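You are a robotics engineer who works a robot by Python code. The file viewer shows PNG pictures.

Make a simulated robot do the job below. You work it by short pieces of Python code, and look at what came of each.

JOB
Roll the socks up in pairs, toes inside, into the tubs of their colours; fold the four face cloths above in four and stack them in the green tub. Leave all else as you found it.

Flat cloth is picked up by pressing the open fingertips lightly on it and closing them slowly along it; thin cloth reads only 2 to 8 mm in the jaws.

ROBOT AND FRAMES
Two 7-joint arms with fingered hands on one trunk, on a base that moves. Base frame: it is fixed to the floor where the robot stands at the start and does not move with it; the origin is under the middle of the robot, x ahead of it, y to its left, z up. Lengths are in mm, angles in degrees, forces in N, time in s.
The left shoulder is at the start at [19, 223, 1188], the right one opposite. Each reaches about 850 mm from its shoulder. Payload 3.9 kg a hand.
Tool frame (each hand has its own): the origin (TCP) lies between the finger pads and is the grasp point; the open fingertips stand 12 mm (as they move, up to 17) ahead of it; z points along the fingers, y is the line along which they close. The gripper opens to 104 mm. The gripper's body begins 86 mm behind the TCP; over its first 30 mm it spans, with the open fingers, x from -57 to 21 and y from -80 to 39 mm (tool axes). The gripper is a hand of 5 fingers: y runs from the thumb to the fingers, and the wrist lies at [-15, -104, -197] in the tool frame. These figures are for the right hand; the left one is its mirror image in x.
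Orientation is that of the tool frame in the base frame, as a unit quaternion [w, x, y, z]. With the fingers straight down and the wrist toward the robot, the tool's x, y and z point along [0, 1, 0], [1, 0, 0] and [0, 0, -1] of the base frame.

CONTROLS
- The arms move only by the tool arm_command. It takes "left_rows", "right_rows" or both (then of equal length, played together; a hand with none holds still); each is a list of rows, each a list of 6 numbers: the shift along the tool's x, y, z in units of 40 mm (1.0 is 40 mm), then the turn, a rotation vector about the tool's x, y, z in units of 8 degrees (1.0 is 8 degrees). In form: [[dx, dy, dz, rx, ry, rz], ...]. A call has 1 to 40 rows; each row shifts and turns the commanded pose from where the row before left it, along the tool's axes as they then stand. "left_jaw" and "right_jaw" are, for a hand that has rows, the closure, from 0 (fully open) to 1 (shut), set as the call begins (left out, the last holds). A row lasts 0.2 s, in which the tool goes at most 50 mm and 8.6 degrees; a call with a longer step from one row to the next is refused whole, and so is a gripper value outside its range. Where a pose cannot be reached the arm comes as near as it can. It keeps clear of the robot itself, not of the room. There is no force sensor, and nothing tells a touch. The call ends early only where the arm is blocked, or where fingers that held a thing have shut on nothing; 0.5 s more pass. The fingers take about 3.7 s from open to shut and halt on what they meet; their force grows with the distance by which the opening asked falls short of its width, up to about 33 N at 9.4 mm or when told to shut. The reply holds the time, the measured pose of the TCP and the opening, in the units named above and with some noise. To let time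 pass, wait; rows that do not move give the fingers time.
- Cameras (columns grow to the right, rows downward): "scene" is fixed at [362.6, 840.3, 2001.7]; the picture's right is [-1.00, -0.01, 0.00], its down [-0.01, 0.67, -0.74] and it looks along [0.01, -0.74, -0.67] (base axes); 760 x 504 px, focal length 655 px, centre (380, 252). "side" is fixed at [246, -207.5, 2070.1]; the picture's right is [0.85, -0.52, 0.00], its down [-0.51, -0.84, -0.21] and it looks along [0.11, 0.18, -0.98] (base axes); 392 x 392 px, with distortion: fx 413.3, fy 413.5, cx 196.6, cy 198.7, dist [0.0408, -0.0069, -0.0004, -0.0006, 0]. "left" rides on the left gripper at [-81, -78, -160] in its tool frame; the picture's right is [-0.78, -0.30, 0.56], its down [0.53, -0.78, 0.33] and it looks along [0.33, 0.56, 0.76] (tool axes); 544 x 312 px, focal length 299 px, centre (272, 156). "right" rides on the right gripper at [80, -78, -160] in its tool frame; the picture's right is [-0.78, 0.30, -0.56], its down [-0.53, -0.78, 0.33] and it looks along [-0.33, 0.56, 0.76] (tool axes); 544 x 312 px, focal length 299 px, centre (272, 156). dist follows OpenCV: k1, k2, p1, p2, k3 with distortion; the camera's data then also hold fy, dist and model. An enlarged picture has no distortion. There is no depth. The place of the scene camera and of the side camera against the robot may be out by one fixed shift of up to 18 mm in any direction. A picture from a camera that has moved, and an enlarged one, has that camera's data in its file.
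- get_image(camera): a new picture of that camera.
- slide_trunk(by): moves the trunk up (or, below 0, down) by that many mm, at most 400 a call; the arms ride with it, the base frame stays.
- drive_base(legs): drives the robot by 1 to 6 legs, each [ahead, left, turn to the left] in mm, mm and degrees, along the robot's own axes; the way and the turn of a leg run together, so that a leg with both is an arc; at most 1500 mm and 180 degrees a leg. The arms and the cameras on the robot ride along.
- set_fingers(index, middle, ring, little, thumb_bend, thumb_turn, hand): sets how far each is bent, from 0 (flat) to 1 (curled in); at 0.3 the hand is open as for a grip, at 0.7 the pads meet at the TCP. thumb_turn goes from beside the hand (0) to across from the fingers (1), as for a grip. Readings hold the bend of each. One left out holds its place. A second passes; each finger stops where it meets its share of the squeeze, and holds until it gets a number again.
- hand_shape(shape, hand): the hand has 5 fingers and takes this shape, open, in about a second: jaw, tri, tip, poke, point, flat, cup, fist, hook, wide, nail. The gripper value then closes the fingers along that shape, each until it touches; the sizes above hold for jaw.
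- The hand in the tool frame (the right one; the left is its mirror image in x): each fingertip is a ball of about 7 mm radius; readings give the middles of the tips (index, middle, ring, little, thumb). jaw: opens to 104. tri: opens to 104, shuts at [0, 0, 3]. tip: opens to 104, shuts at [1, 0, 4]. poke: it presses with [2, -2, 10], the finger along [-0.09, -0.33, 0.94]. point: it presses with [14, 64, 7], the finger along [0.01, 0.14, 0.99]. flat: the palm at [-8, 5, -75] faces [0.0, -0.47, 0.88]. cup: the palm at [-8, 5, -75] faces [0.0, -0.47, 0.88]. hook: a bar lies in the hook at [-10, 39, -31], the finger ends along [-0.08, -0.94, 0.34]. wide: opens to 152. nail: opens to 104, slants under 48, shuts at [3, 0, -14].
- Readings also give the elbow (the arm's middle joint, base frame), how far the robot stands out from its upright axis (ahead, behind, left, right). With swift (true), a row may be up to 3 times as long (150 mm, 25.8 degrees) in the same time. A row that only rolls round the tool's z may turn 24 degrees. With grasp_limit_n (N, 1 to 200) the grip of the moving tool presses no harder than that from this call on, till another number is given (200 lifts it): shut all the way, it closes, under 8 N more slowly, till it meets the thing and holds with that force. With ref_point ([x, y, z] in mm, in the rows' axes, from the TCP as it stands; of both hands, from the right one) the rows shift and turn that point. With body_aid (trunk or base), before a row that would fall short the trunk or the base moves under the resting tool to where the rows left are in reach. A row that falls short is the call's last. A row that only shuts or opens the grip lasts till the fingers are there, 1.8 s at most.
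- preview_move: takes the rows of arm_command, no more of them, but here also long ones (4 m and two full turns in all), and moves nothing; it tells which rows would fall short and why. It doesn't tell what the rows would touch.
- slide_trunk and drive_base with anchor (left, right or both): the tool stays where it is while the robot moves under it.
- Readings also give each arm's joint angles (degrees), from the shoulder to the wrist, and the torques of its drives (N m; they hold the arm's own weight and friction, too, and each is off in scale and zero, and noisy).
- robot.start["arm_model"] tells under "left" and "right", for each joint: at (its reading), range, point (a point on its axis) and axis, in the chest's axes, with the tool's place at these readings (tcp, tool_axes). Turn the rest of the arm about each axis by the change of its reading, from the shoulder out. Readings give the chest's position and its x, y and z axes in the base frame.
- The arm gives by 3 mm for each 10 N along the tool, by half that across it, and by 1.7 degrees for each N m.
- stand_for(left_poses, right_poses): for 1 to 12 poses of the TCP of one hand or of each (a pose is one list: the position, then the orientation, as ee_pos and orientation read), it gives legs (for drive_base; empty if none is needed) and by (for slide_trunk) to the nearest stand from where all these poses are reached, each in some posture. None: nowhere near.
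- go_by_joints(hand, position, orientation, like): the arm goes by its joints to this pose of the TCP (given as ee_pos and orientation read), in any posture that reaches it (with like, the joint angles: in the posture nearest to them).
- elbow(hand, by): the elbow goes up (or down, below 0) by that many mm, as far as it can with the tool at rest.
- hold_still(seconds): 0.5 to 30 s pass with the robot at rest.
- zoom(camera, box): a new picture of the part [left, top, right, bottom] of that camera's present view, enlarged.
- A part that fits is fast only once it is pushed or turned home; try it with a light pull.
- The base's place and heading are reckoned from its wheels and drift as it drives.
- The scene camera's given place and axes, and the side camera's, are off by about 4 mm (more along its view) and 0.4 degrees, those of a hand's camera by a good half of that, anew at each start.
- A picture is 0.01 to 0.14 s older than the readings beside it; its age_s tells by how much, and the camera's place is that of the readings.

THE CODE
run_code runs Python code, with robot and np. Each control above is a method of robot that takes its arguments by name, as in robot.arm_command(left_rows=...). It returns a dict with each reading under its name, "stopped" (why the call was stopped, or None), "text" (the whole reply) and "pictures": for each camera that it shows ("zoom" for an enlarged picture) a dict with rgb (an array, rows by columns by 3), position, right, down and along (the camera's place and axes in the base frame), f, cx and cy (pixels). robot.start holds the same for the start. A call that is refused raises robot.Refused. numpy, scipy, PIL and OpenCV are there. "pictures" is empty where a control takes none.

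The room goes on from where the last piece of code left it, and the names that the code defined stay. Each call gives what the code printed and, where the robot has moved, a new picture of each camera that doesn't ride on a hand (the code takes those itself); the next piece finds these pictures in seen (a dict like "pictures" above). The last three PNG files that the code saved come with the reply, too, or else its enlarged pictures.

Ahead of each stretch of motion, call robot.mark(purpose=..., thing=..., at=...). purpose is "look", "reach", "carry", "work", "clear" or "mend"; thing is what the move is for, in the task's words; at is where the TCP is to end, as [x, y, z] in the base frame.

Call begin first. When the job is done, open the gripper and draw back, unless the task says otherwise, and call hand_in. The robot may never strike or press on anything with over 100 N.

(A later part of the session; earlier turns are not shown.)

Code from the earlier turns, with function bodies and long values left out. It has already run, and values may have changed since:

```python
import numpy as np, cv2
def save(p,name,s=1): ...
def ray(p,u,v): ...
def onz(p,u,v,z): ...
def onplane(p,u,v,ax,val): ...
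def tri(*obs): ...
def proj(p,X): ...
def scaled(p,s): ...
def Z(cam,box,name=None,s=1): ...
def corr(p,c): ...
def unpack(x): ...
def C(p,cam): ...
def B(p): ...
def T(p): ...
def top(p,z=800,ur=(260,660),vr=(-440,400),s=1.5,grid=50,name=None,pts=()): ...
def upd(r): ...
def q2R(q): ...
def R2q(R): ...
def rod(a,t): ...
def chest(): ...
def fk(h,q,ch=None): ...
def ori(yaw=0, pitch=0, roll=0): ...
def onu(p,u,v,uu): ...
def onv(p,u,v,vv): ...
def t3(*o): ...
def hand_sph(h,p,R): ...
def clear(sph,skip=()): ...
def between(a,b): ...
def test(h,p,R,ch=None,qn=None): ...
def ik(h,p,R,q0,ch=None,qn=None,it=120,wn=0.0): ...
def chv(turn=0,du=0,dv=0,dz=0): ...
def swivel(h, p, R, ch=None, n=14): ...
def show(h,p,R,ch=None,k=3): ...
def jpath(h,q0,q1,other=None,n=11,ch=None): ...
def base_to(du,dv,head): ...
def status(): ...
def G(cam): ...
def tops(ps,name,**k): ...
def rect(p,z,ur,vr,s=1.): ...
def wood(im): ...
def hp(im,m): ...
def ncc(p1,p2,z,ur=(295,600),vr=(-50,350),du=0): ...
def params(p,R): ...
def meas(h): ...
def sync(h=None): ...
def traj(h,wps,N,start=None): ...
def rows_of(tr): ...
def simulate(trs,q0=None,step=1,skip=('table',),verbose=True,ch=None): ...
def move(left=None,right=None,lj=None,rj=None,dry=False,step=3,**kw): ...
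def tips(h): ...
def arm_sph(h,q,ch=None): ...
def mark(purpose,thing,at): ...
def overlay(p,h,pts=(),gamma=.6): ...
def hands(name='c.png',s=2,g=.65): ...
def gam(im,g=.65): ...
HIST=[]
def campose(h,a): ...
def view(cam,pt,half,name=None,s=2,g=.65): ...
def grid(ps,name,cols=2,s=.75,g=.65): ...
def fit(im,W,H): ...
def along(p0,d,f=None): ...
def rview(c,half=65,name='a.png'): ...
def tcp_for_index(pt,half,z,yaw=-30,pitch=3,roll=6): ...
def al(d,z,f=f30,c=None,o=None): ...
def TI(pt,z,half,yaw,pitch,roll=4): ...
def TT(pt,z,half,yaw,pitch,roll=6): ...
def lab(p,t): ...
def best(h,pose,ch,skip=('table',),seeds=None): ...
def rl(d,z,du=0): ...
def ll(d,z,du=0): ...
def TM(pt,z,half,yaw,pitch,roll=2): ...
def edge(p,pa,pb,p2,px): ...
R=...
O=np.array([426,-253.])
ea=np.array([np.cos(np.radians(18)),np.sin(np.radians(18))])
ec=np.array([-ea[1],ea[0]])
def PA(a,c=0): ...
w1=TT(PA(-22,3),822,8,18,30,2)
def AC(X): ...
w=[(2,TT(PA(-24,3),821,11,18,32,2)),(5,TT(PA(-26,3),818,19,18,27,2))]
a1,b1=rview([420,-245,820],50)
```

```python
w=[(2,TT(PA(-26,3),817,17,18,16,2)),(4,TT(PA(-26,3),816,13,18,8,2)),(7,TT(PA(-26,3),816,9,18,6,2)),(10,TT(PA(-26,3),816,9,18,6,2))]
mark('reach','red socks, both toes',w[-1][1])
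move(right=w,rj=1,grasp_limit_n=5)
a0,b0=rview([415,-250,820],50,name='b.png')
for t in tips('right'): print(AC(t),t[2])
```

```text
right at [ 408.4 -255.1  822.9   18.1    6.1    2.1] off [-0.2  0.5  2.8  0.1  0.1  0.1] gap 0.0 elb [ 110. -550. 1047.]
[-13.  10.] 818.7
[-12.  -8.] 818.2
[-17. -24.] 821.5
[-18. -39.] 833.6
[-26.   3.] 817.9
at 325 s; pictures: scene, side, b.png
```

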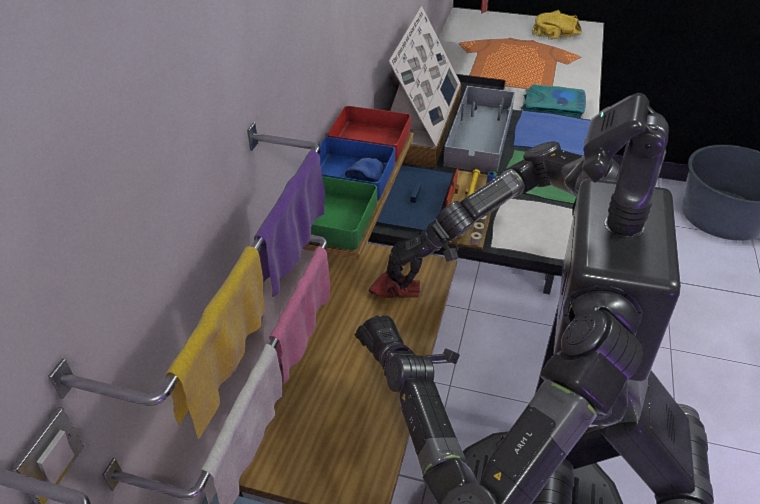

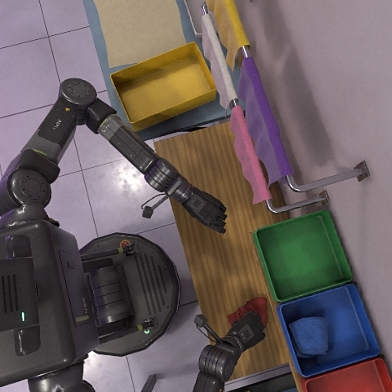

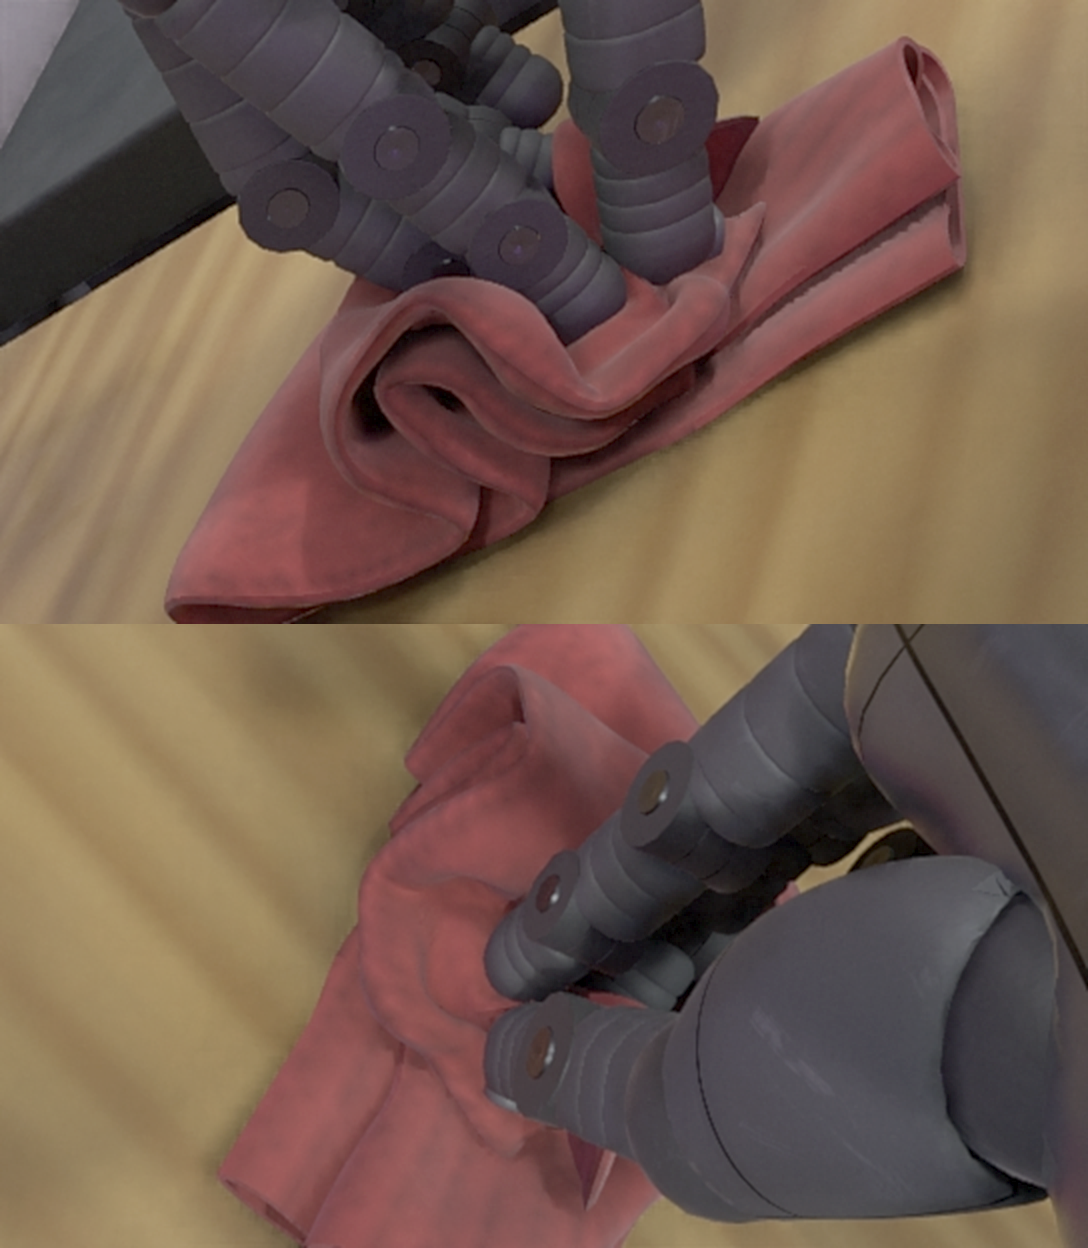

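```python
w=[(4,[412,-252,876,16,12,2])]
mark('work','red socks',w[-1][1])
move(right=w,grasp_limit_n=5)
a1,b1=rview([420,-250,840],60)
```

```text
right at [ 411.5 -252.3  877.2   16.2   12.     2.1] off [-0.5 -0.3  1.2  0.2 -0.   0.1] gap 0.0 elb [ 103. -560. 1059.]
at 326 s; pictures: scene, side, a.png
```

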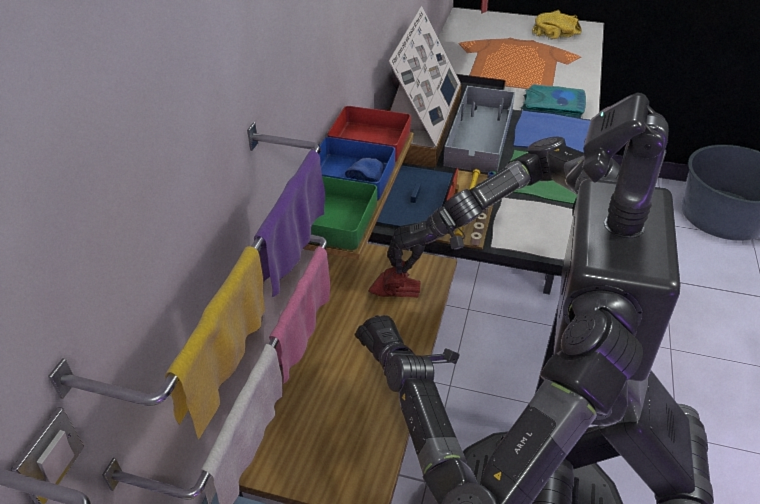

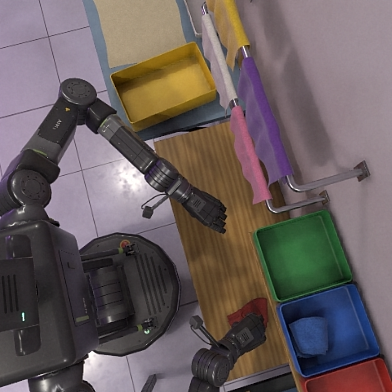

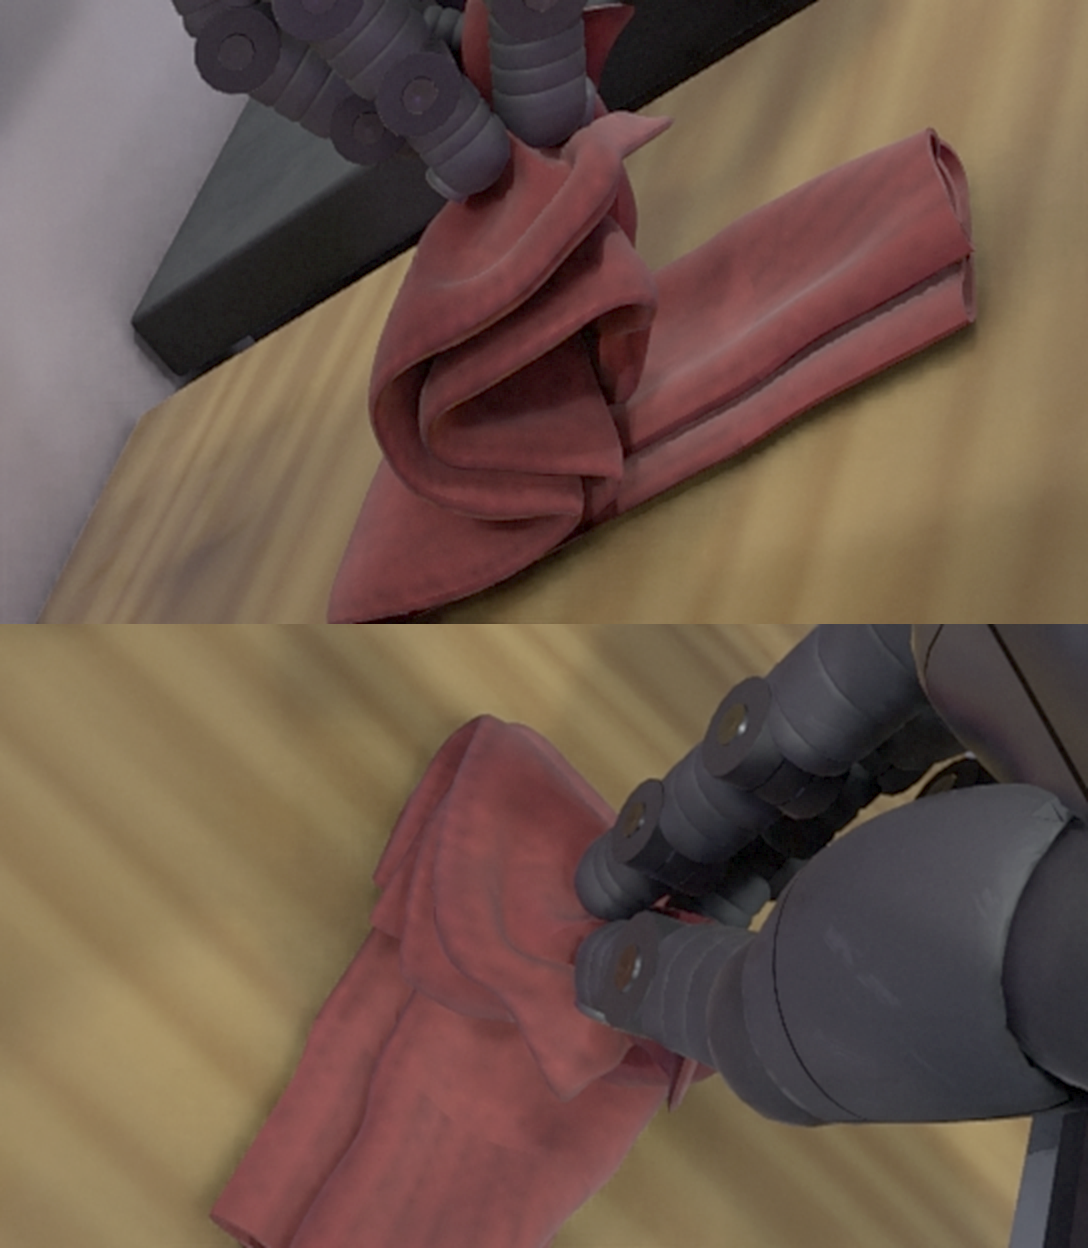

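```python
for n,pa,pb in [('inner nose L',(655,300),(412,364)),('nose2',(612,218),(520,398)),('Z nose in',(620,476),(372,300)),('Z nose out',(582,515),(373,255)),('toe out',(672,122),(568,476))]:
    X,e=t3((a1,)+pa,(b1,)+pb);print(n,X,np.round(e,1),'along,across',AC(X))
sc=view('scene',[420,-250,845],55,s=1.5);sd=view('side',[420,-250,845],70,s=1.5)
save(np.hstack([fit(gam(sc['rgb'],.7),1000,660),fit(gam(sd['rgb'],.7),600,660)]),'b.png')
```

```text
inner nose L [ 396. -236.  836.] [0.7 0.7] along,across [-23.  25.]
nose2 [ 401. -253.  846.] [2. 2.] along,across [-24.   8.]
Z nose in [ 415. -225.  812.] [0.6 0.6] along,across [-2. 30.]
Z nose out [ 423. -219.  811.] [0. 0.] along,across [ 8. 33.]
toe out [ 391. -266.  852.] [0.4 0.4] along,across [-37.  -2.]
at 326 s; pictures: b.png
```

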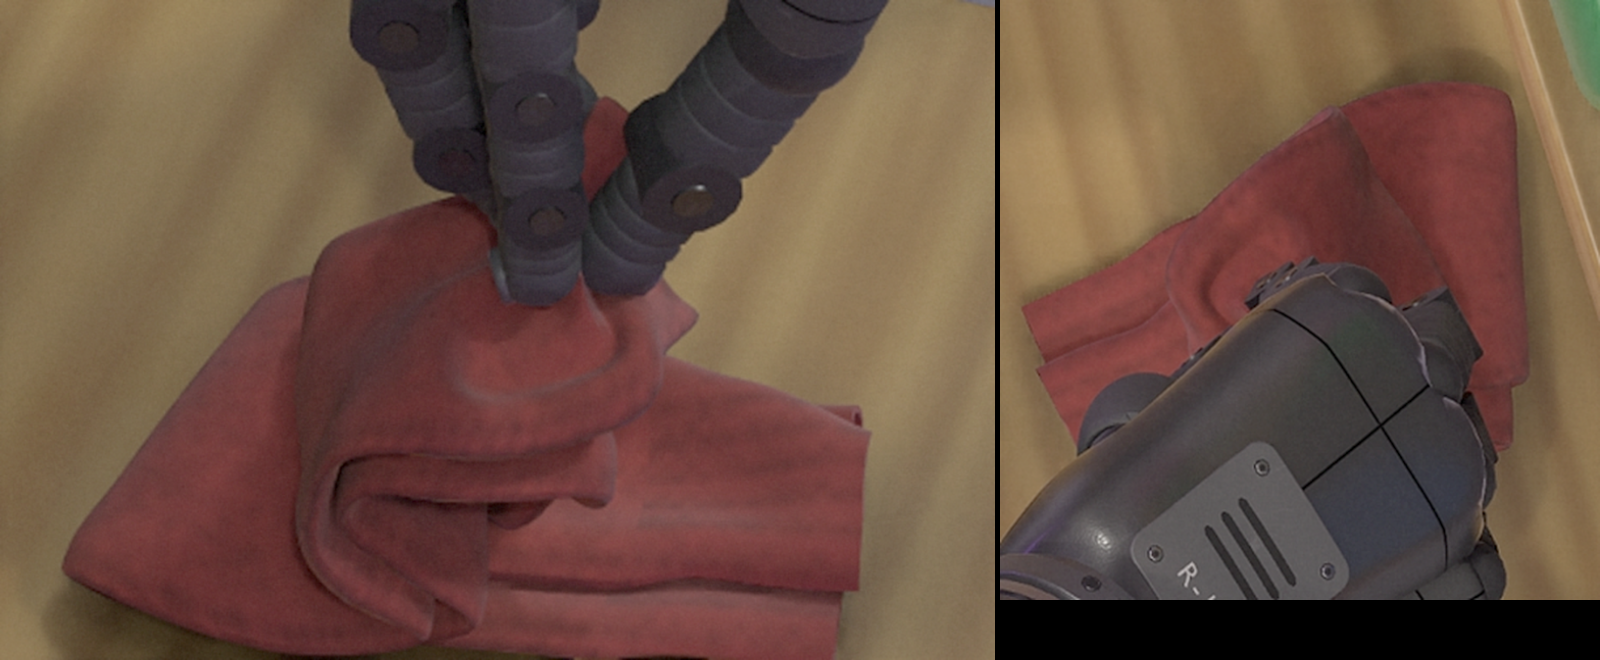

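```python
w=[(3,[410,-250,920,12,14,2])]
mark('work','red socks',w[-1][1])
move(right=w,grasp_limit_n=5)
a1,b1=rview([415,-250,865],70)
sc=view('scene',[415,-250,870],75,s=1.5,name='b.png')
```

```text
right at [ 409.2 -250.3  921.1   11.8   13.9    2.2] off [-0.8 -0.3  1.1 -0.2 -0.1  0.2] gap 0.0 elb [ 109. -560. 1065.]
at 328 s; pictures: scene, side, a.png, b.png
```

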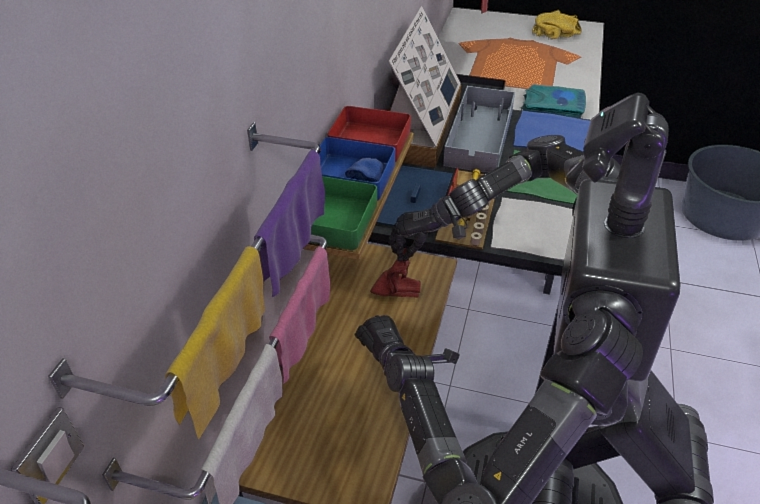

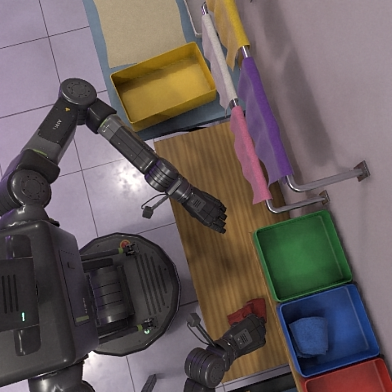

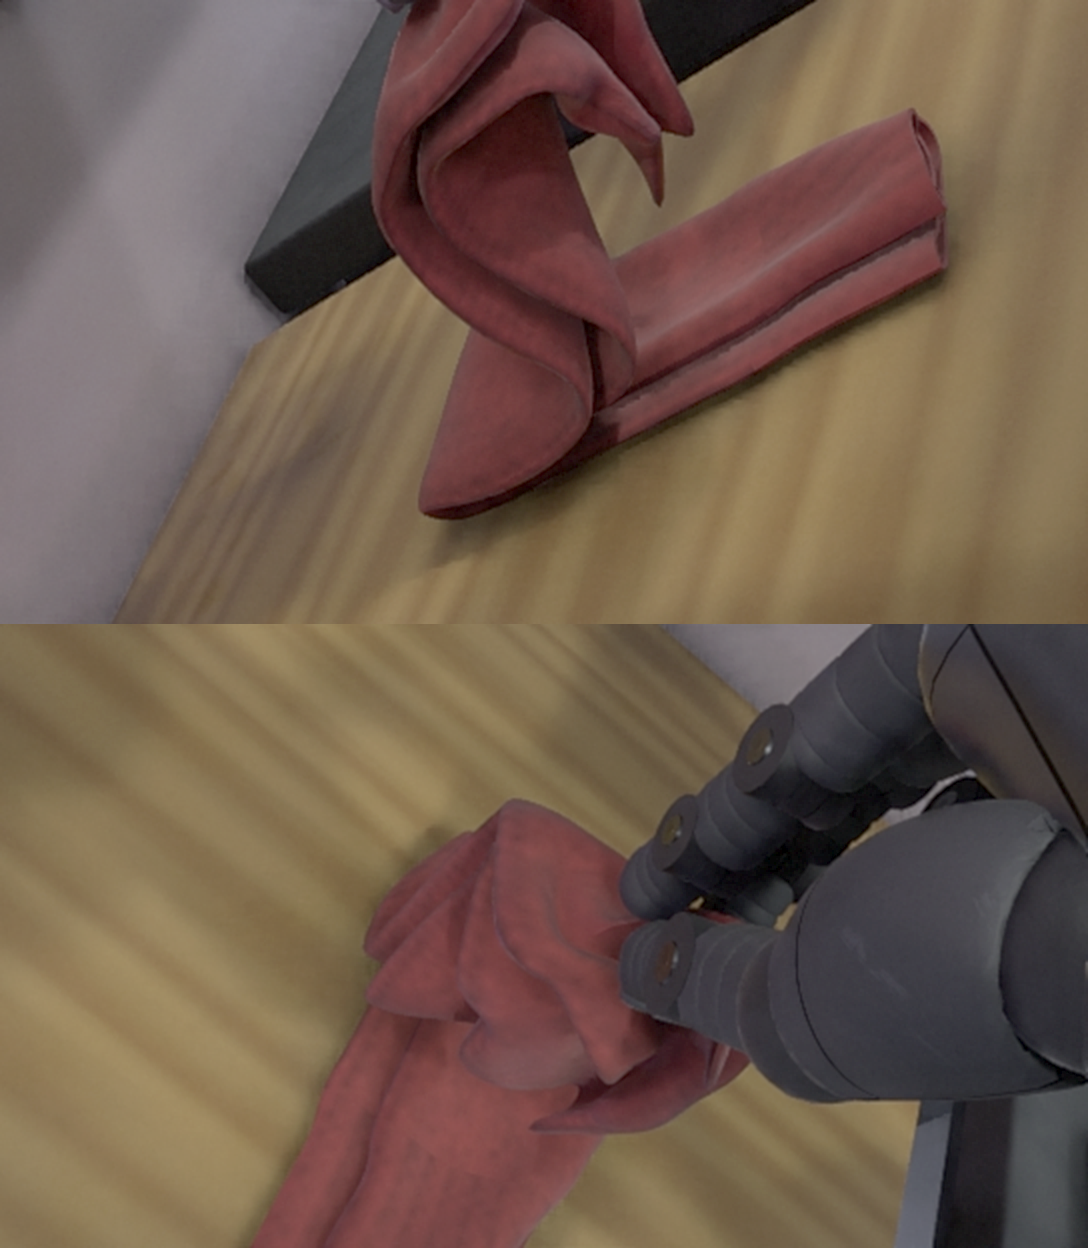

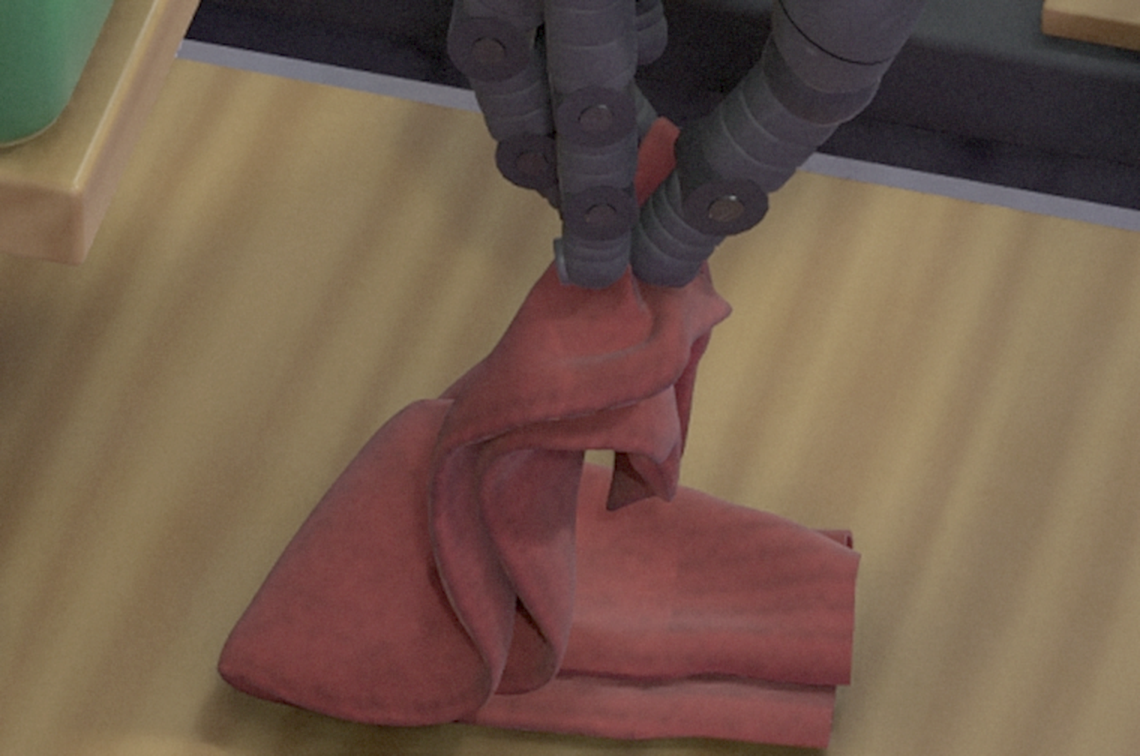

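```python
w=[(3,[398,-246,985,9,12,2]),(6,[378,-240,1055,5,9,2]),(9,[362,-236,1105,3,7,2])]
move(right=w,dry=True,step=1)
```

```text
max step 27.4 1.8
 0 r [ 42  61 -56 130  26 -62  58] e0 [(68, 'shelf', 'kn'), (86, 'tubs', 'palm')] | (209, 'fm', 'kn')
 1 r [ 44  61 -55 132  28 -65  58] e0 [(57, 'shelf', 'kn'), (78, 'tubs', 'kn')] | (210, 'fm', 'kn')
 2 r [ 48  61 -54 134  33 -70  59] e0 [(37, 'shelf', 'kn'), (56, 'tubs', 'kn')] | (214, 'fm', 'fm')
 3 r [ 52  60 -52 136  37 -76  59] e0 [(24, 'shelf', 'kn'), (39, 'tubs', 'kn')] | (219, 'fm', 'fm')
 4 r [ 56  59 -51 137  42 -82  60] e0 [(7, 'shelf', 'lit'), (27, 'tubs', 'lit')] | (225, 'fm', 'fm')
 5 r [ 60  57 -49 138  46 -89  61] e0 [(7, 'shelf', 'fm'), (15, 'tubs', 'lit')] | (233, 'fm', 'fm')
 6 r [ 64  55 -47 138  51 -94  63] e0 [(14, 'shelf', 'fm'), (19, 'tubs', 'fm')] | (242, 'fm', 'fm')
 7 r [ 68  53 -46 138  55 -99  64] e0 [(26, 'tubs', 'fm'), (29, 'shelf', 'fm')] | (253, 'fm', 'fm')
 8 r [  72   51  -45  138   59 -103   65] e0 [(32, 'tubs', 'fm'), (46, 'shelf', 'fm')] | (263, 'fm', 'fm')
 9 r [  73   51  -44  137   61 -105   66] e0 [(34, 'tubs', 'fm'), (54, 'shelf', 'fm')] | (268, 'fm', 'fm')
every row is in reach
right fingertips at the last pose, as now bent (base frame): [[292.0, -318.0, 1102.0], [290.0, -335.0, 1102.0], [281.0, -350.0, 1105.0], [277.0, -364.0, 1117.0], [278.0, -321.0, 1101.0]]
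at 329 s; pictures: scene, side
```

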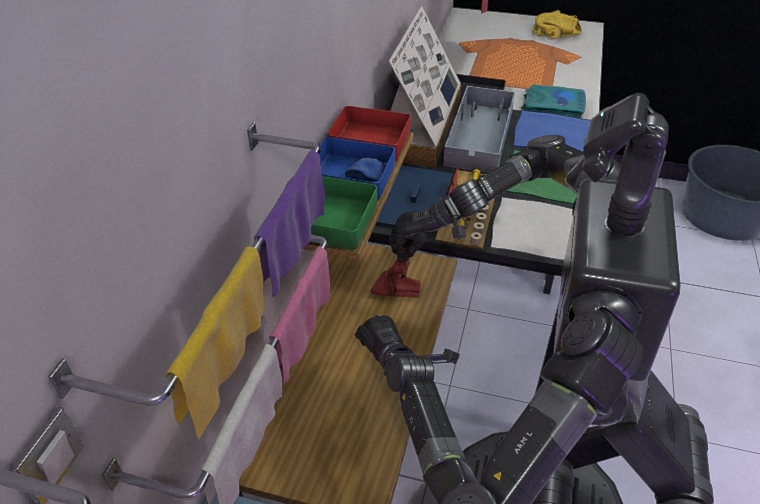

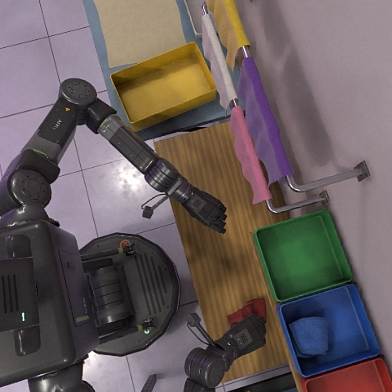

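```python
w=[(3,[382,-246,975,10,13,2]),(6,[366,-238,1040,8,13,2]),(8,[362,-232,1070,8,12,2])]
trs=move(right=w,dry=True,step=1)
w2=w+[(10,[375,-222,1035,6,18,2]),(13,[412,-200,980,3,28,2]),(16,[465,-172,920,0,34,2]),(19,[510,-152,872,-2,36,2])]
trs=move(right=w2,dry=True,step=1)
```

```text
max step 25.3 0.9
 0 r [ 42  61 -56 130  26 -62  58] e0 [(68, 'shelf', 'kn'), (86, 'tubs', 'palm')] | (209, 'fm', 'kn')
 1 r [ 43  62 -55 132  27 -64  59] e0 [(61, 'shelf', 'kn'), (81, 'tubs', 'kn')] | (209, 'fm', 'kn')
 2 r [ 46  62 -54 136  31 -69  60] e0 [(49, 'shelf', 'kn'), (68, 'tubs', 'kn')] | (211, 'fm', 'fm')
 3 r [ 48  62 -53 139  34 -74  61] e0 [(40, 'shelf', 'lit'), (58, 'tubs', 'kn')] | (214, 'fm', 'fm')
 4 r [ 51  62 -51 141  37 -79  62] e0 [(27, 'shelf', 'lit'), (45, 'tubs', 'lit')] | (219, 'fm', 'fm')
 5 r [ 55  60 -49 142  42 -84  62] e2 [(22, 'shelf', 'lit'), (33, 'tubs', 'lit')] | (225, 'fm', 'fm')
 6 r [ 59  59 -48 142  46 -88  62] e4 [(24, 'shelf', 'fm'), (29, 'tubs', 'lit')] | (232, 'fm', 'fm')
 7 r [ 63  57 -46 142  50 -92  62] e3 [(29, 'shelf', 'fm'), (32, 'tubs', 'fm')] | (239, 'fm', 'fm')
 8 r [ 65  56 -46 142  52 -94  63] e1 [(35, 'shelf', 'fm'), (35, 'tubs', 'fm')] | (243, 'fm', 'fm')
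every row is in reach
right fingertips at the last pose, as now bent (base frame): [[293.0, -314.0, 1067.0], [292.0, -331.0, 1067.0], [284.0, -346.0, 1070.0], [281.0, -361.0, 1082.0], [280.0, -318.0, 1065.0]]
max step 29.6 4.0
 0 r [ 42  61 -56 130  26 -62  58] e0 [(68, 'shelf', 'kn'), (86, 'tubs', 'palm')] | (209, 'fm', 'kn')
 1 r [ 43  62 -55 132  27 -64  59] e0 [(61, 'shelf', 'kn'), (81, 'tubs', 'kn')] | (209, 'fm', 'kn')
 2 r [ 46  62 -54 136  31 -69  60] e0 [(49, 'shelf', 'kn'), (68, 'tubs', 'kn')] | (211, 'fm', 'fm')
 3 r [ 48  62 -53 139  34 -74  61] e0 [(40, 'shelf', 'lit'), (58, 'tubs', 'kn')] | (214, 'fm', 'fm')
 4 r [ 51  62 -51 141  37 -79  62] e0 [(27, 'shelf', 'lit'), (45, 'tubs', 'lit')] | (219, 'fm', 'fm')
 5 r [ 55  60 -49 142  42 -84  62] e2 [(22, 'shelf', 'lit'), (33, 'tubs', 'lit')] | (225, 'fm', 'fm')
 6 r [ 59  59 -48 142  46 -88  62] e4 [(24, 'shelf', 'fm'), (29, 'tubs', 'lit')] | (232, 'fm', 'fm')
 7 r [ 63  57 -46 142  50 -91  62] e3 [(29, 'shelf', 'fm'), (32, 'tubs', 'fm')] | (240, 'fm', 'fm')
 8 r [ 65  56 -46 142  52 -94  63] e1 [(35, 'shelf', 'fm'), (35, 'tubs', 'fm')] | (243, 'fm', 'fm')
 9 r [ 63  55 -48 142  47 -92  64] e5 [(25, 'shelf', 'fm'), (29, 'tubs', 'fm')] | (233, 'fm', 'fm')
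10 r [ 57  54 -50 142  36 -90  65] e9 [(15, 'shelf', 'fm'), (21, 'tubs', 'lit')] | (218, 'fm', 'fm')
11 r [ 52  52 -52 142  25 -88  65] e8 [(11, 'shelf', 'fm'), (23, 'tubs', 'lit')] | (206, 'fm', 'fm')
12 r [ 47  51 -56 142  13 -85  68] e0 [(16, 'shelf', 'lit'), (34, 'tubs', 'lit')] | (194, 'fm', 'fm')
13 r [ 44  48 -59 139   3 -83  70] e0 [(25, 'shelf', 'lit'), (45, 'tubs', 'lit')] | (179, 'fm', 'kn')
14 r [ 42  46 -61 134  -4 -80  71] e0 [(39, 'shelf', 'kn'), (58, 'tubs', 'kn')] | (161, 'kn', 'cam')
15 r [ 40  42 -63 129 -11 -77  73] e0 [(50, 'shelf', 'kn'), (71, 'tubs', 'kn')] | (131, 'kn', 'cam')
16 r [ 39  39 -64 123 -16 -74  75] e0 [(67, 'shelf', 'kn'), (85, 'bracket', 'kn')] | (105, 'kn', 'cam')
17 r [ 39  36 -65 117 -19 -72  77] e0 [(83, 'shelf', 'palm'), (86, 'rtable', 'elb')] | (81, 'kn', 'cam')
18 r [ 39  33 -66 110 -22 -69  79] e0 [(78, 'rtable', 'elb'), (92, 'shelf', 'heel')] | (62, 'kn', 'cam')
19 r [ 39  31 -66 107 -24 -68  80] e0 [(75, 'rtable', 'elb'), (92, 'wall', 'fm')] | (54, 'fm', 'cam')
right hand would fall short: row 10 (row 10: joint 4 at its end (1 is at the shoulder); short by 12.0 mm and 2.0 degrees; another posture of the arm reaches the last pose; with body_aid the robot looks for a place from which the rows are in reach)
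right fingertips at the last pose, as now bent (base frame): [[459.0, -277.0, 872.0], [455.0, -293.0, 872.0], [444.0, -307.0, 872.0], [434.0, -320.0, 882.0], [447.0, -279.0, 865.0]]
at 329 s; pictures: scene, side
```

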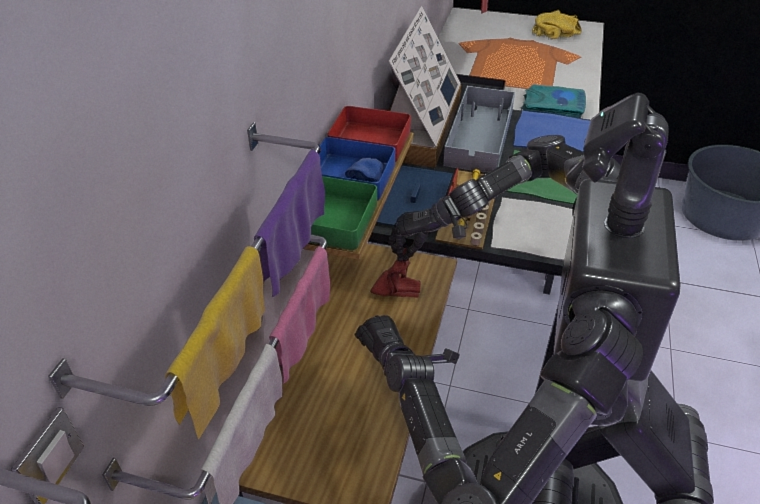

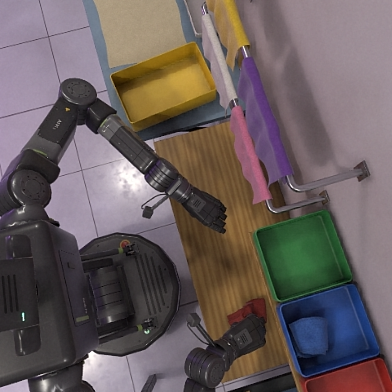

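```python
w=[(3,[385,-246,970,10,12,2]),(6,[370,-238,1035,8,10,2])]
trs=move(right=w,dry=True,step=2)
mark('work','red socks',w[-1][1])
move(right=w,grasp_limit_n=5)
sc=view('scene',[400,-245,910],135,s=1.5,name='b.png')
a1=view('left',[400,-245,880],120,name='a.png')
```

```text
max step 27.9 1.2
 0 r [ 42  61 -56 130  26 -62  58] e0 [(68, 'shelf', 'kn'), (86, 'tubs', 'palm')] | (209, 'fm', 'kn')
 2 r [ 46  62 -54 135  31 -69  59] e0 [(50, 'shelf', 'kn'), (69, 'tubs', 'kn')] | (211, 'fm', 'fm')
 4 r [ 53  61 -51 139  40 -80  61] e0 [(26, 'shelf', 'lit'), (45, 'tubs', 'lit')] | (217, 'fm', 'fm')
 6 r [ 60  58 -48 141  48 -89  62] e0 [(21, 'shelf', 'lit'), (27, 'tubs', 'lit')] | (229, 'fm', 'fm')
every row is in reach
right fingertips at the last pose, as now bent (base frame): [[299.0, -322.0, 1032.0], [298.0, -339.0, 1032.0], [290.0, -354.0, 1035.0], [287.0, -369.0, 1047.0], [286.0, -326.0, 1031.0]]
right at [ 369.  -238.  1037.     8.3   10.     1.9] off [-1.   0.   2.   0.3 -0.  -0.1] gap 0.0 elb [ 155. -549. 1103.]
at 331 s; pictures: scene, side, b.png, a.png
```

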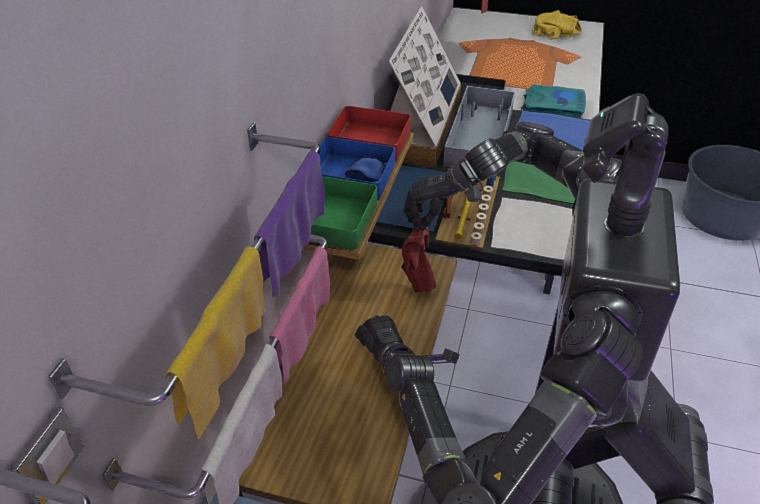

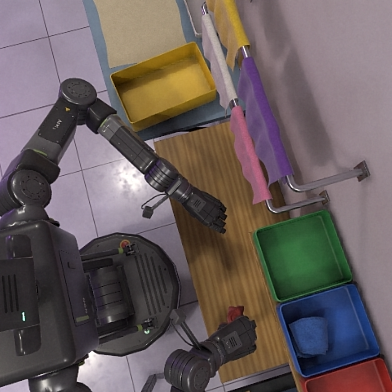

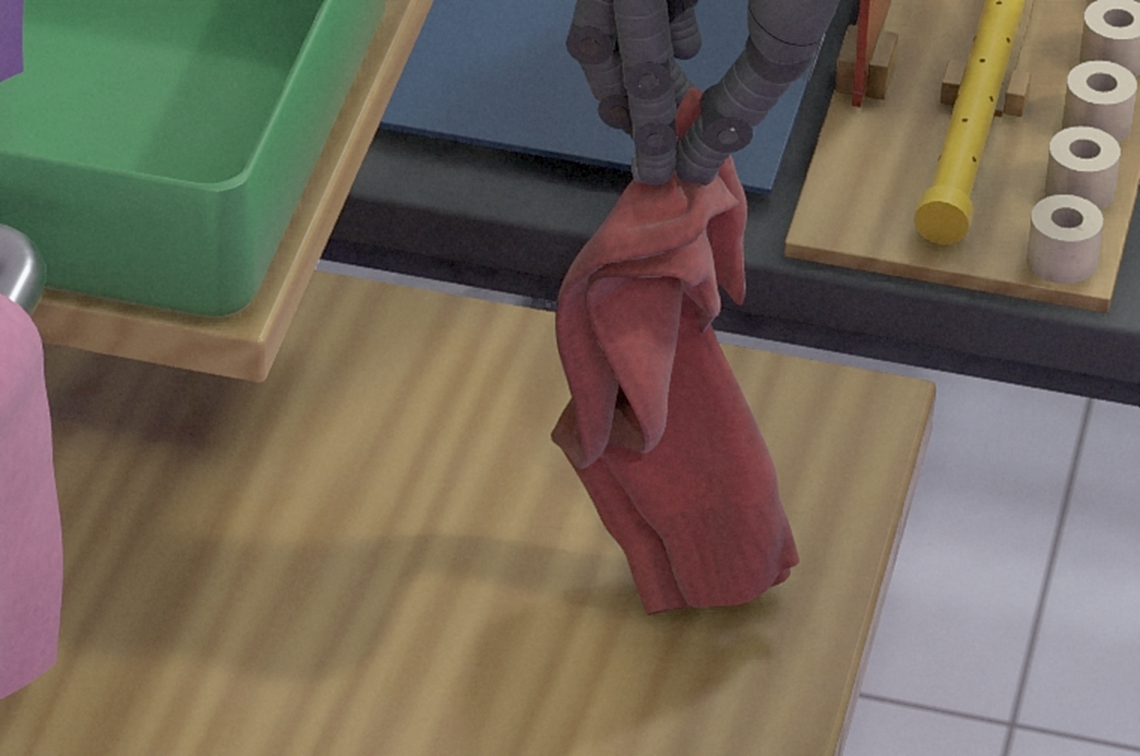

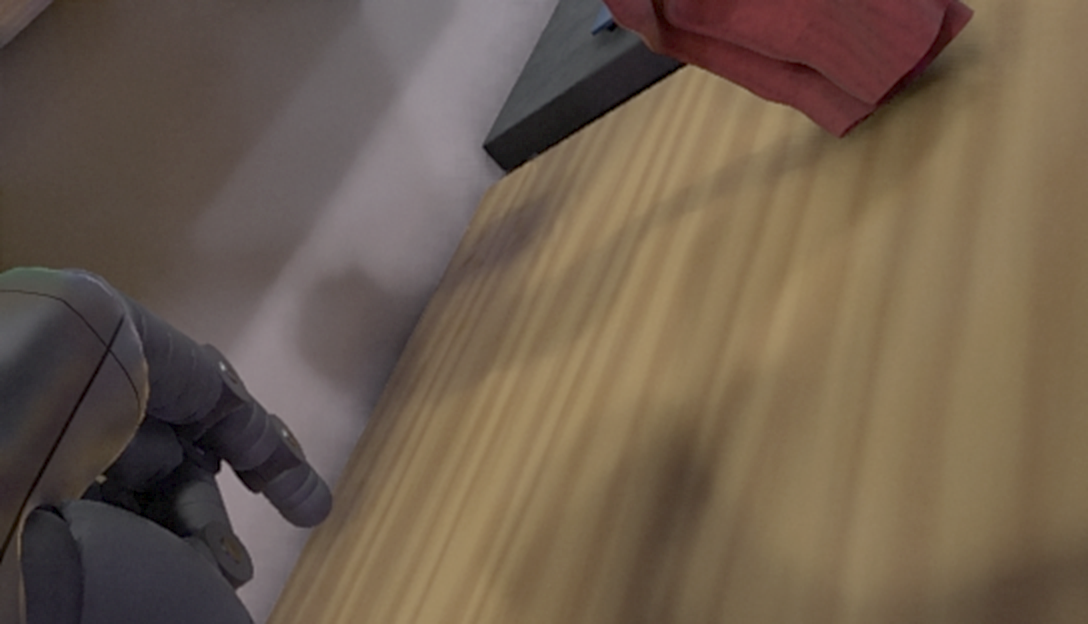

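```python
b1=view('right',[375,-235,930],90);sd=view('side',[375,-235,930],80,s=1.5)
save(np.hstack([fit(gam(b1['rgb'],.65),1088,624),fit(gam(sd['rgb'],.7),624,624)]),'a.png')
print('cuff low L',t3((sc,650,612),(a1,842,137)),'cuff up L',t3((sc,688,606),(a1,876,104)),'cuff R',t3((sc,790,575),(a1,972,12)))
```

```text
cuff low L (array([ 365., -237.,  812.]), [2.1, 2.1]) cuff up L (array([ 351., -237.,  818.]), [2.2, 2.2]) cuff R (array([ 318., -254.,  826.]), [0.4, 0.4])
at 332 s; pictures: a.png
```

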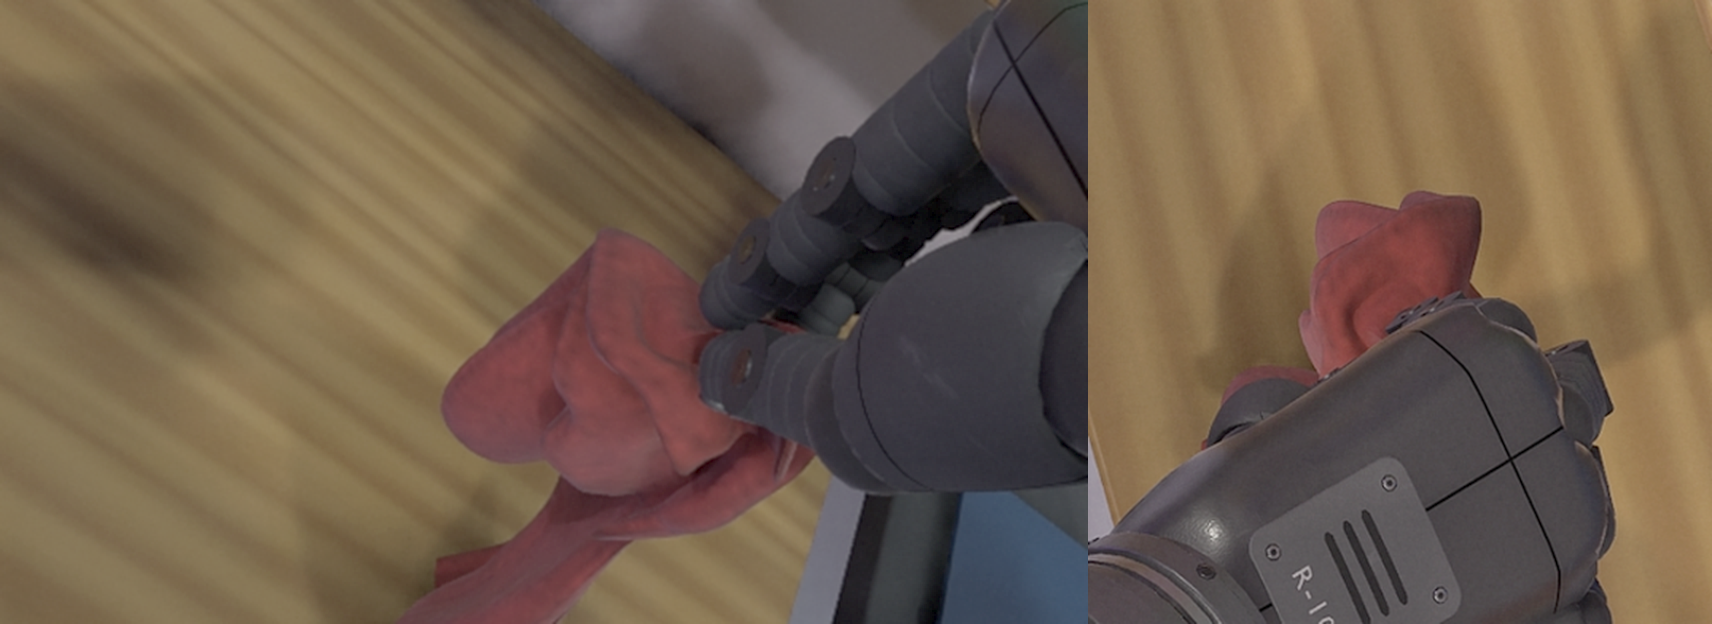

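```python
w=[(2,[374,-215,1012,9,12,2]),(5,[396,-158,965,12,19,2]),(8,[438,-110,915,14,27,2]),(11,[488,-88,875,14,31,2])]
wl=[(8,[425,150,900,-56,29,8])]
trs=move(left=wl,right=w,dry=True,step=1)
```

```text
max step 28.3 3.0
 0 l [ 43  55 -65 121  39 -24  15] e0 [(59, 'lowcloth', 'lit'), (108, 'tray', 'fore')] | r [ 60  58 -49 141  48 -88  62] e0 [(21, 'shelf', 'lit'), (27, 'tubs', 'lit')] | (229, 'fm', 'fm')
 1 l [ 43  56 -65 121  40 -24  14] e0 [(58, 'lowcloth', 'lit'), (110, 'tray', 'fore')] | r [ 59  57 -50 141  45 -88  62] e0 [(21, 'shelf', 'lit'), (29, 'tubs', 'lit')] | (223, 'fm', 'fm')
 2 l [ 45  59 -67 120  43 -21  12] e0 [(57, 'lowcloth', 'lit'), (116, 'tray', 'fore')] | r [ 57  54 -53 141  39 -88  64] e0 [(20, 'shelf', 'lit'), (35, 'tubs', 'lit')] | (217, 'fm', 'fm')
 3 l [ 47  62 -70 119  48 -17   9] e0 [(55, 'lowcloth', 'lit'), (120, 'tray', 'fore')] | r [ 55  51 -56 140  32 -86  64] e0 [(24, 'shelf', 'lit'), (42, 'tubs', 'lit')] | (215, 'fm', 'fm')
 4 l [ 52  66 -75 118  55 -12   3] e0 [(52, 'lowcloth', 'lit'), (123, 'tray', 'fore')] | r [ 53  48 -59 139  25 -85  65] e0 [(32, 'shelf', 'lit'), (52, 'tubs', 'lit')] | (213, 'fm', 'fm')
 5 l [ 62  69 -87 116  68  -6  -7] e0 [(50, 'lowcloth', 'lit'), (125, 'tray', 'fore')] | r [ 51  45 -62 136  17 -82  65] e0 [(42, 'shelf', 'kn'), (59, 'tubs', 'kn')] | (214, 'fm', 'fm')
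 6 l [  91   68 -122  114   77    6   -9] e0 [(49, 'lowcloth', 'lit'), (121, 'tray', 'wrist')] | r [ 49  42 -65 133  10 -78  66] e0 [(48, 'shelf', 'kn'), (68, 'bracket', 'fm')] | (213, 'fm', 'fm')
 7 l [  99   67 -132  112   68   10    1] e0 [(48, 'lowcloth', 'lit'), (111, 'tray', 'wrist')] | r [ 47  39 -67 129   3 -74  67] e0 [(58, 'shelf', 'kn'), (71, 'bracket', 'kn')] | (210, 'fm', 'fm')
 8 l [ 101   67 -134  112   66   11    4] e0 [(47, 'lowcloth', 'lit'), (108, 'tray', 'wrist')] | r [ 45  37 -68 124  -2 -70  68] e0 [(71, 'shelf', 'kn'), (75, 'bracket', 'kn')] | (202, 'fm', 'kn')
 9 l [ 101   67 -134  112   66   11    4] e0 [(47, 'lowcloth', 'lit'), (108, 'tray', 'wrist')] | r [ 44  35 -69 118  -6 -65  69] e0 [(81, 'shelf', 'palm'), (83, 'bracket', 'kn')] | (191, 'fm', 'kn')
10 l [ 101   67 -134  112   66   11    4] e0 [(47, 'lowcloth', 'lit'), (108, 'tray', 'wrist')] | r [ 44  32 -70 112  -9 -61  70] e0 [(86, 'shelf', 'heel'), (91, 'rtable', 'elb')] | (184, 'fm', 'kn')
11 l [ 101   67 -134  112   66   11    4] e0 [(47, 'lowcloth', 'lit'), (108, 'tray', 'wrist')] | r [ 43  31 -70 109 -11 -59  71] e0 [(89, 'rtable', 'elb'), (89, 'shelf', 'heel')] | (180, 'fm', 'cam')
every row is in reach
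left fingertips at the last pose, as now bent (base frame): [[458.0, 9.0, 909.0], [443.0, 59.0, 940.0], [455.0, 71.0, 947.0], [463.0, 78.0, 953.0], [443.0, 54.0, 884.0]]
right fingertips at the last pose, as now bent (base frame): [[453.0, -208.0, 874.0], [454.0, -225.0, 874.0], [447.0, -241.0, 875.0], [441.0, -256.0, 886.0], [441.0, -213.0, 868.0]]
at 332 s; pictures: scene, side
```

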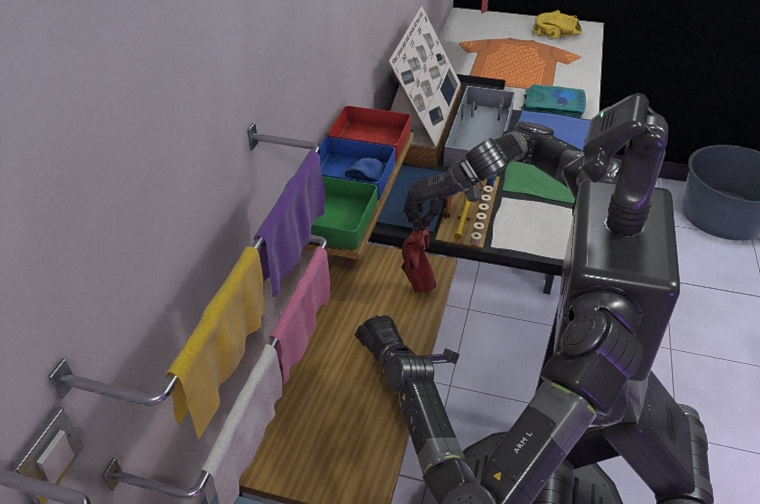

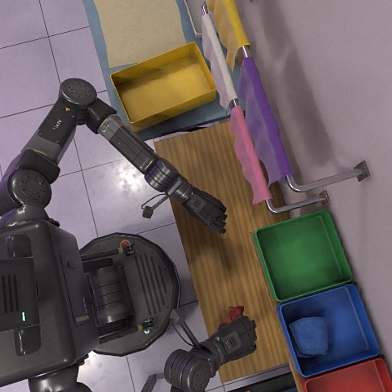

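```python
for pl in ([415,100,905,-50,25,8],[410,110,905,-45,29,8],[415,100,905,-52,29,16],[415,100,905,-52,29,0]):
    trs={'left':traj('left',[(8,pl)],11),'right':traj('right',w,11)}
    print(pl);simulate(trs,step=11)
    cp=campose('left',np.array(pl,float)); print('px of roll',proj(cp,B([470,-95,820])).round(),proj(cp,B([350,-240,805])).round())
```

```text
[415, 100, 905, -50, 25, 8]
 0 l [ 43  55 -65 121  39 -24  15] e0 [(59, 'lowcloth', 'lit'), (108, 'tray', 'fore')] | r [ 60  58 -49 141  48 -88  62] e0 [(21, 'shelf', 'lit'), (27, 'tubs', 'lit')] | (229, 'fm', 'fm')
11 l [ 43  65 -63 121  43 -24  16] e0 [(48, 'lowcloth', 'lit'), (127, 'tray', 'fore')] | r [ 43  31 -70 109 -11 -59  71] e0 [(89, 'rtable', 'elb'), (89, 'shelf', 'heel')] | (128, 'kn', 'cam')
px of roll [764. 180.] [1085.  -85.]
[410, 110, 905, -45, 29, 8]
 0 l [ 43  55 -65 121  39 -24  15] e0 [(59, 'lowcloth', 'lit'), (108, 'tray', 'fore')] | r [ 60  58 -49 141  48 -88  62] e0 [(21, 'shelf', 'lit'), (27, 'tubs', 'lit')] | (229, 'fm', 'fm')
11 l [ 30  65 -52 124  28 -23  28] e0 [(53, 'lowcloth', 'lit'), (117, 'tray', 'fore')] | r [ 43  31 -70 109 -11 -59  71] e0 [(89, 'rtable', 'elb'), (89, 'shelf', 'heel')] | (134, 'kn', 'cam')
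px of roll [809. 174.] [1182.  -98.]
[415, 100, 905, -52, 29, 16]
 0 l [ 43  55 -65 121  39 -24  15] e0 [(59, 'lowcloth', 'lit'), (108, 'tray', 'fore')] | r [ 60  58 -49 141  48 -88  62] e0 [(21, 'shelf', 'lit'), (27, 'tubs', 'lit')] | (229, 'fm', 'fm')
11 l [ 30  63 -53 124  24 -24  23] e0 [(51, 'lowcloth', 'lit'), (115, 'tray', 'fore')] | r [ 43  31 -70 109 -11 -59  71] e0 [(89, 'rtable', 'elb'), (89, 'shelf', 'heel')] | (121, 'kn', 'cam')
px of roll [795. 169.] [1136. -152.]
[415, 100, 905, -52, 29, 0]
 0 l [ 43  55 -65 121  39 -24  15] e0 [(59, 'lowcloth', 'lit'), (108, 'tray', 'fore')] | r [ 60  58 -49 141  48 -88  62] e0 [(21, 'shelf', 'lit'), (27, 'tubs', 'lit')] | (229, 'fm', 'fm')
11 l [ 65  68 -90 115  88  -7 -19] e0 [(49, 'lowcloth', 'lit'), (129, 'tray', 'fore')] | r [ 43  31 -70 109 -11 -59  71] e0 [(89, 'rtable', 'elb'), (89, 'shelf', 'heel')] | (139, 'fm', 'kn')
px of roll [741. 236.] [1022.   39.]
at 332 s; pictures: none, as the robot has not moved
```

```python
wl=[(8,[415,100,905,-54,24,9])]
mark('work','red socks',w[-1][1])
move(left=wl,right=w,grasp_limit_n=5)
a1,b1=rview([445,-130,830],95)
sc=view('scene',[430,-150,830],120,s=1.5,name='b.png')
```

```text
left at [415.1  99.8 904.3 -54.1  24.1   9.1] off [ 0.1 -0.2 -0.7 -0.1  0.1  0.1] gap 38.2 elb [ 100.  457. 1090.]
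right at [488.2 -88.3 876.9  14.1  30.7   1.9] off [ 0.2 -0.3  1.9  0.1 -0.3 -0.1] gap 0.0 elb [ 187. -434.  978.]
at 335 s; pictures: scene, side, a.png, b.png
```

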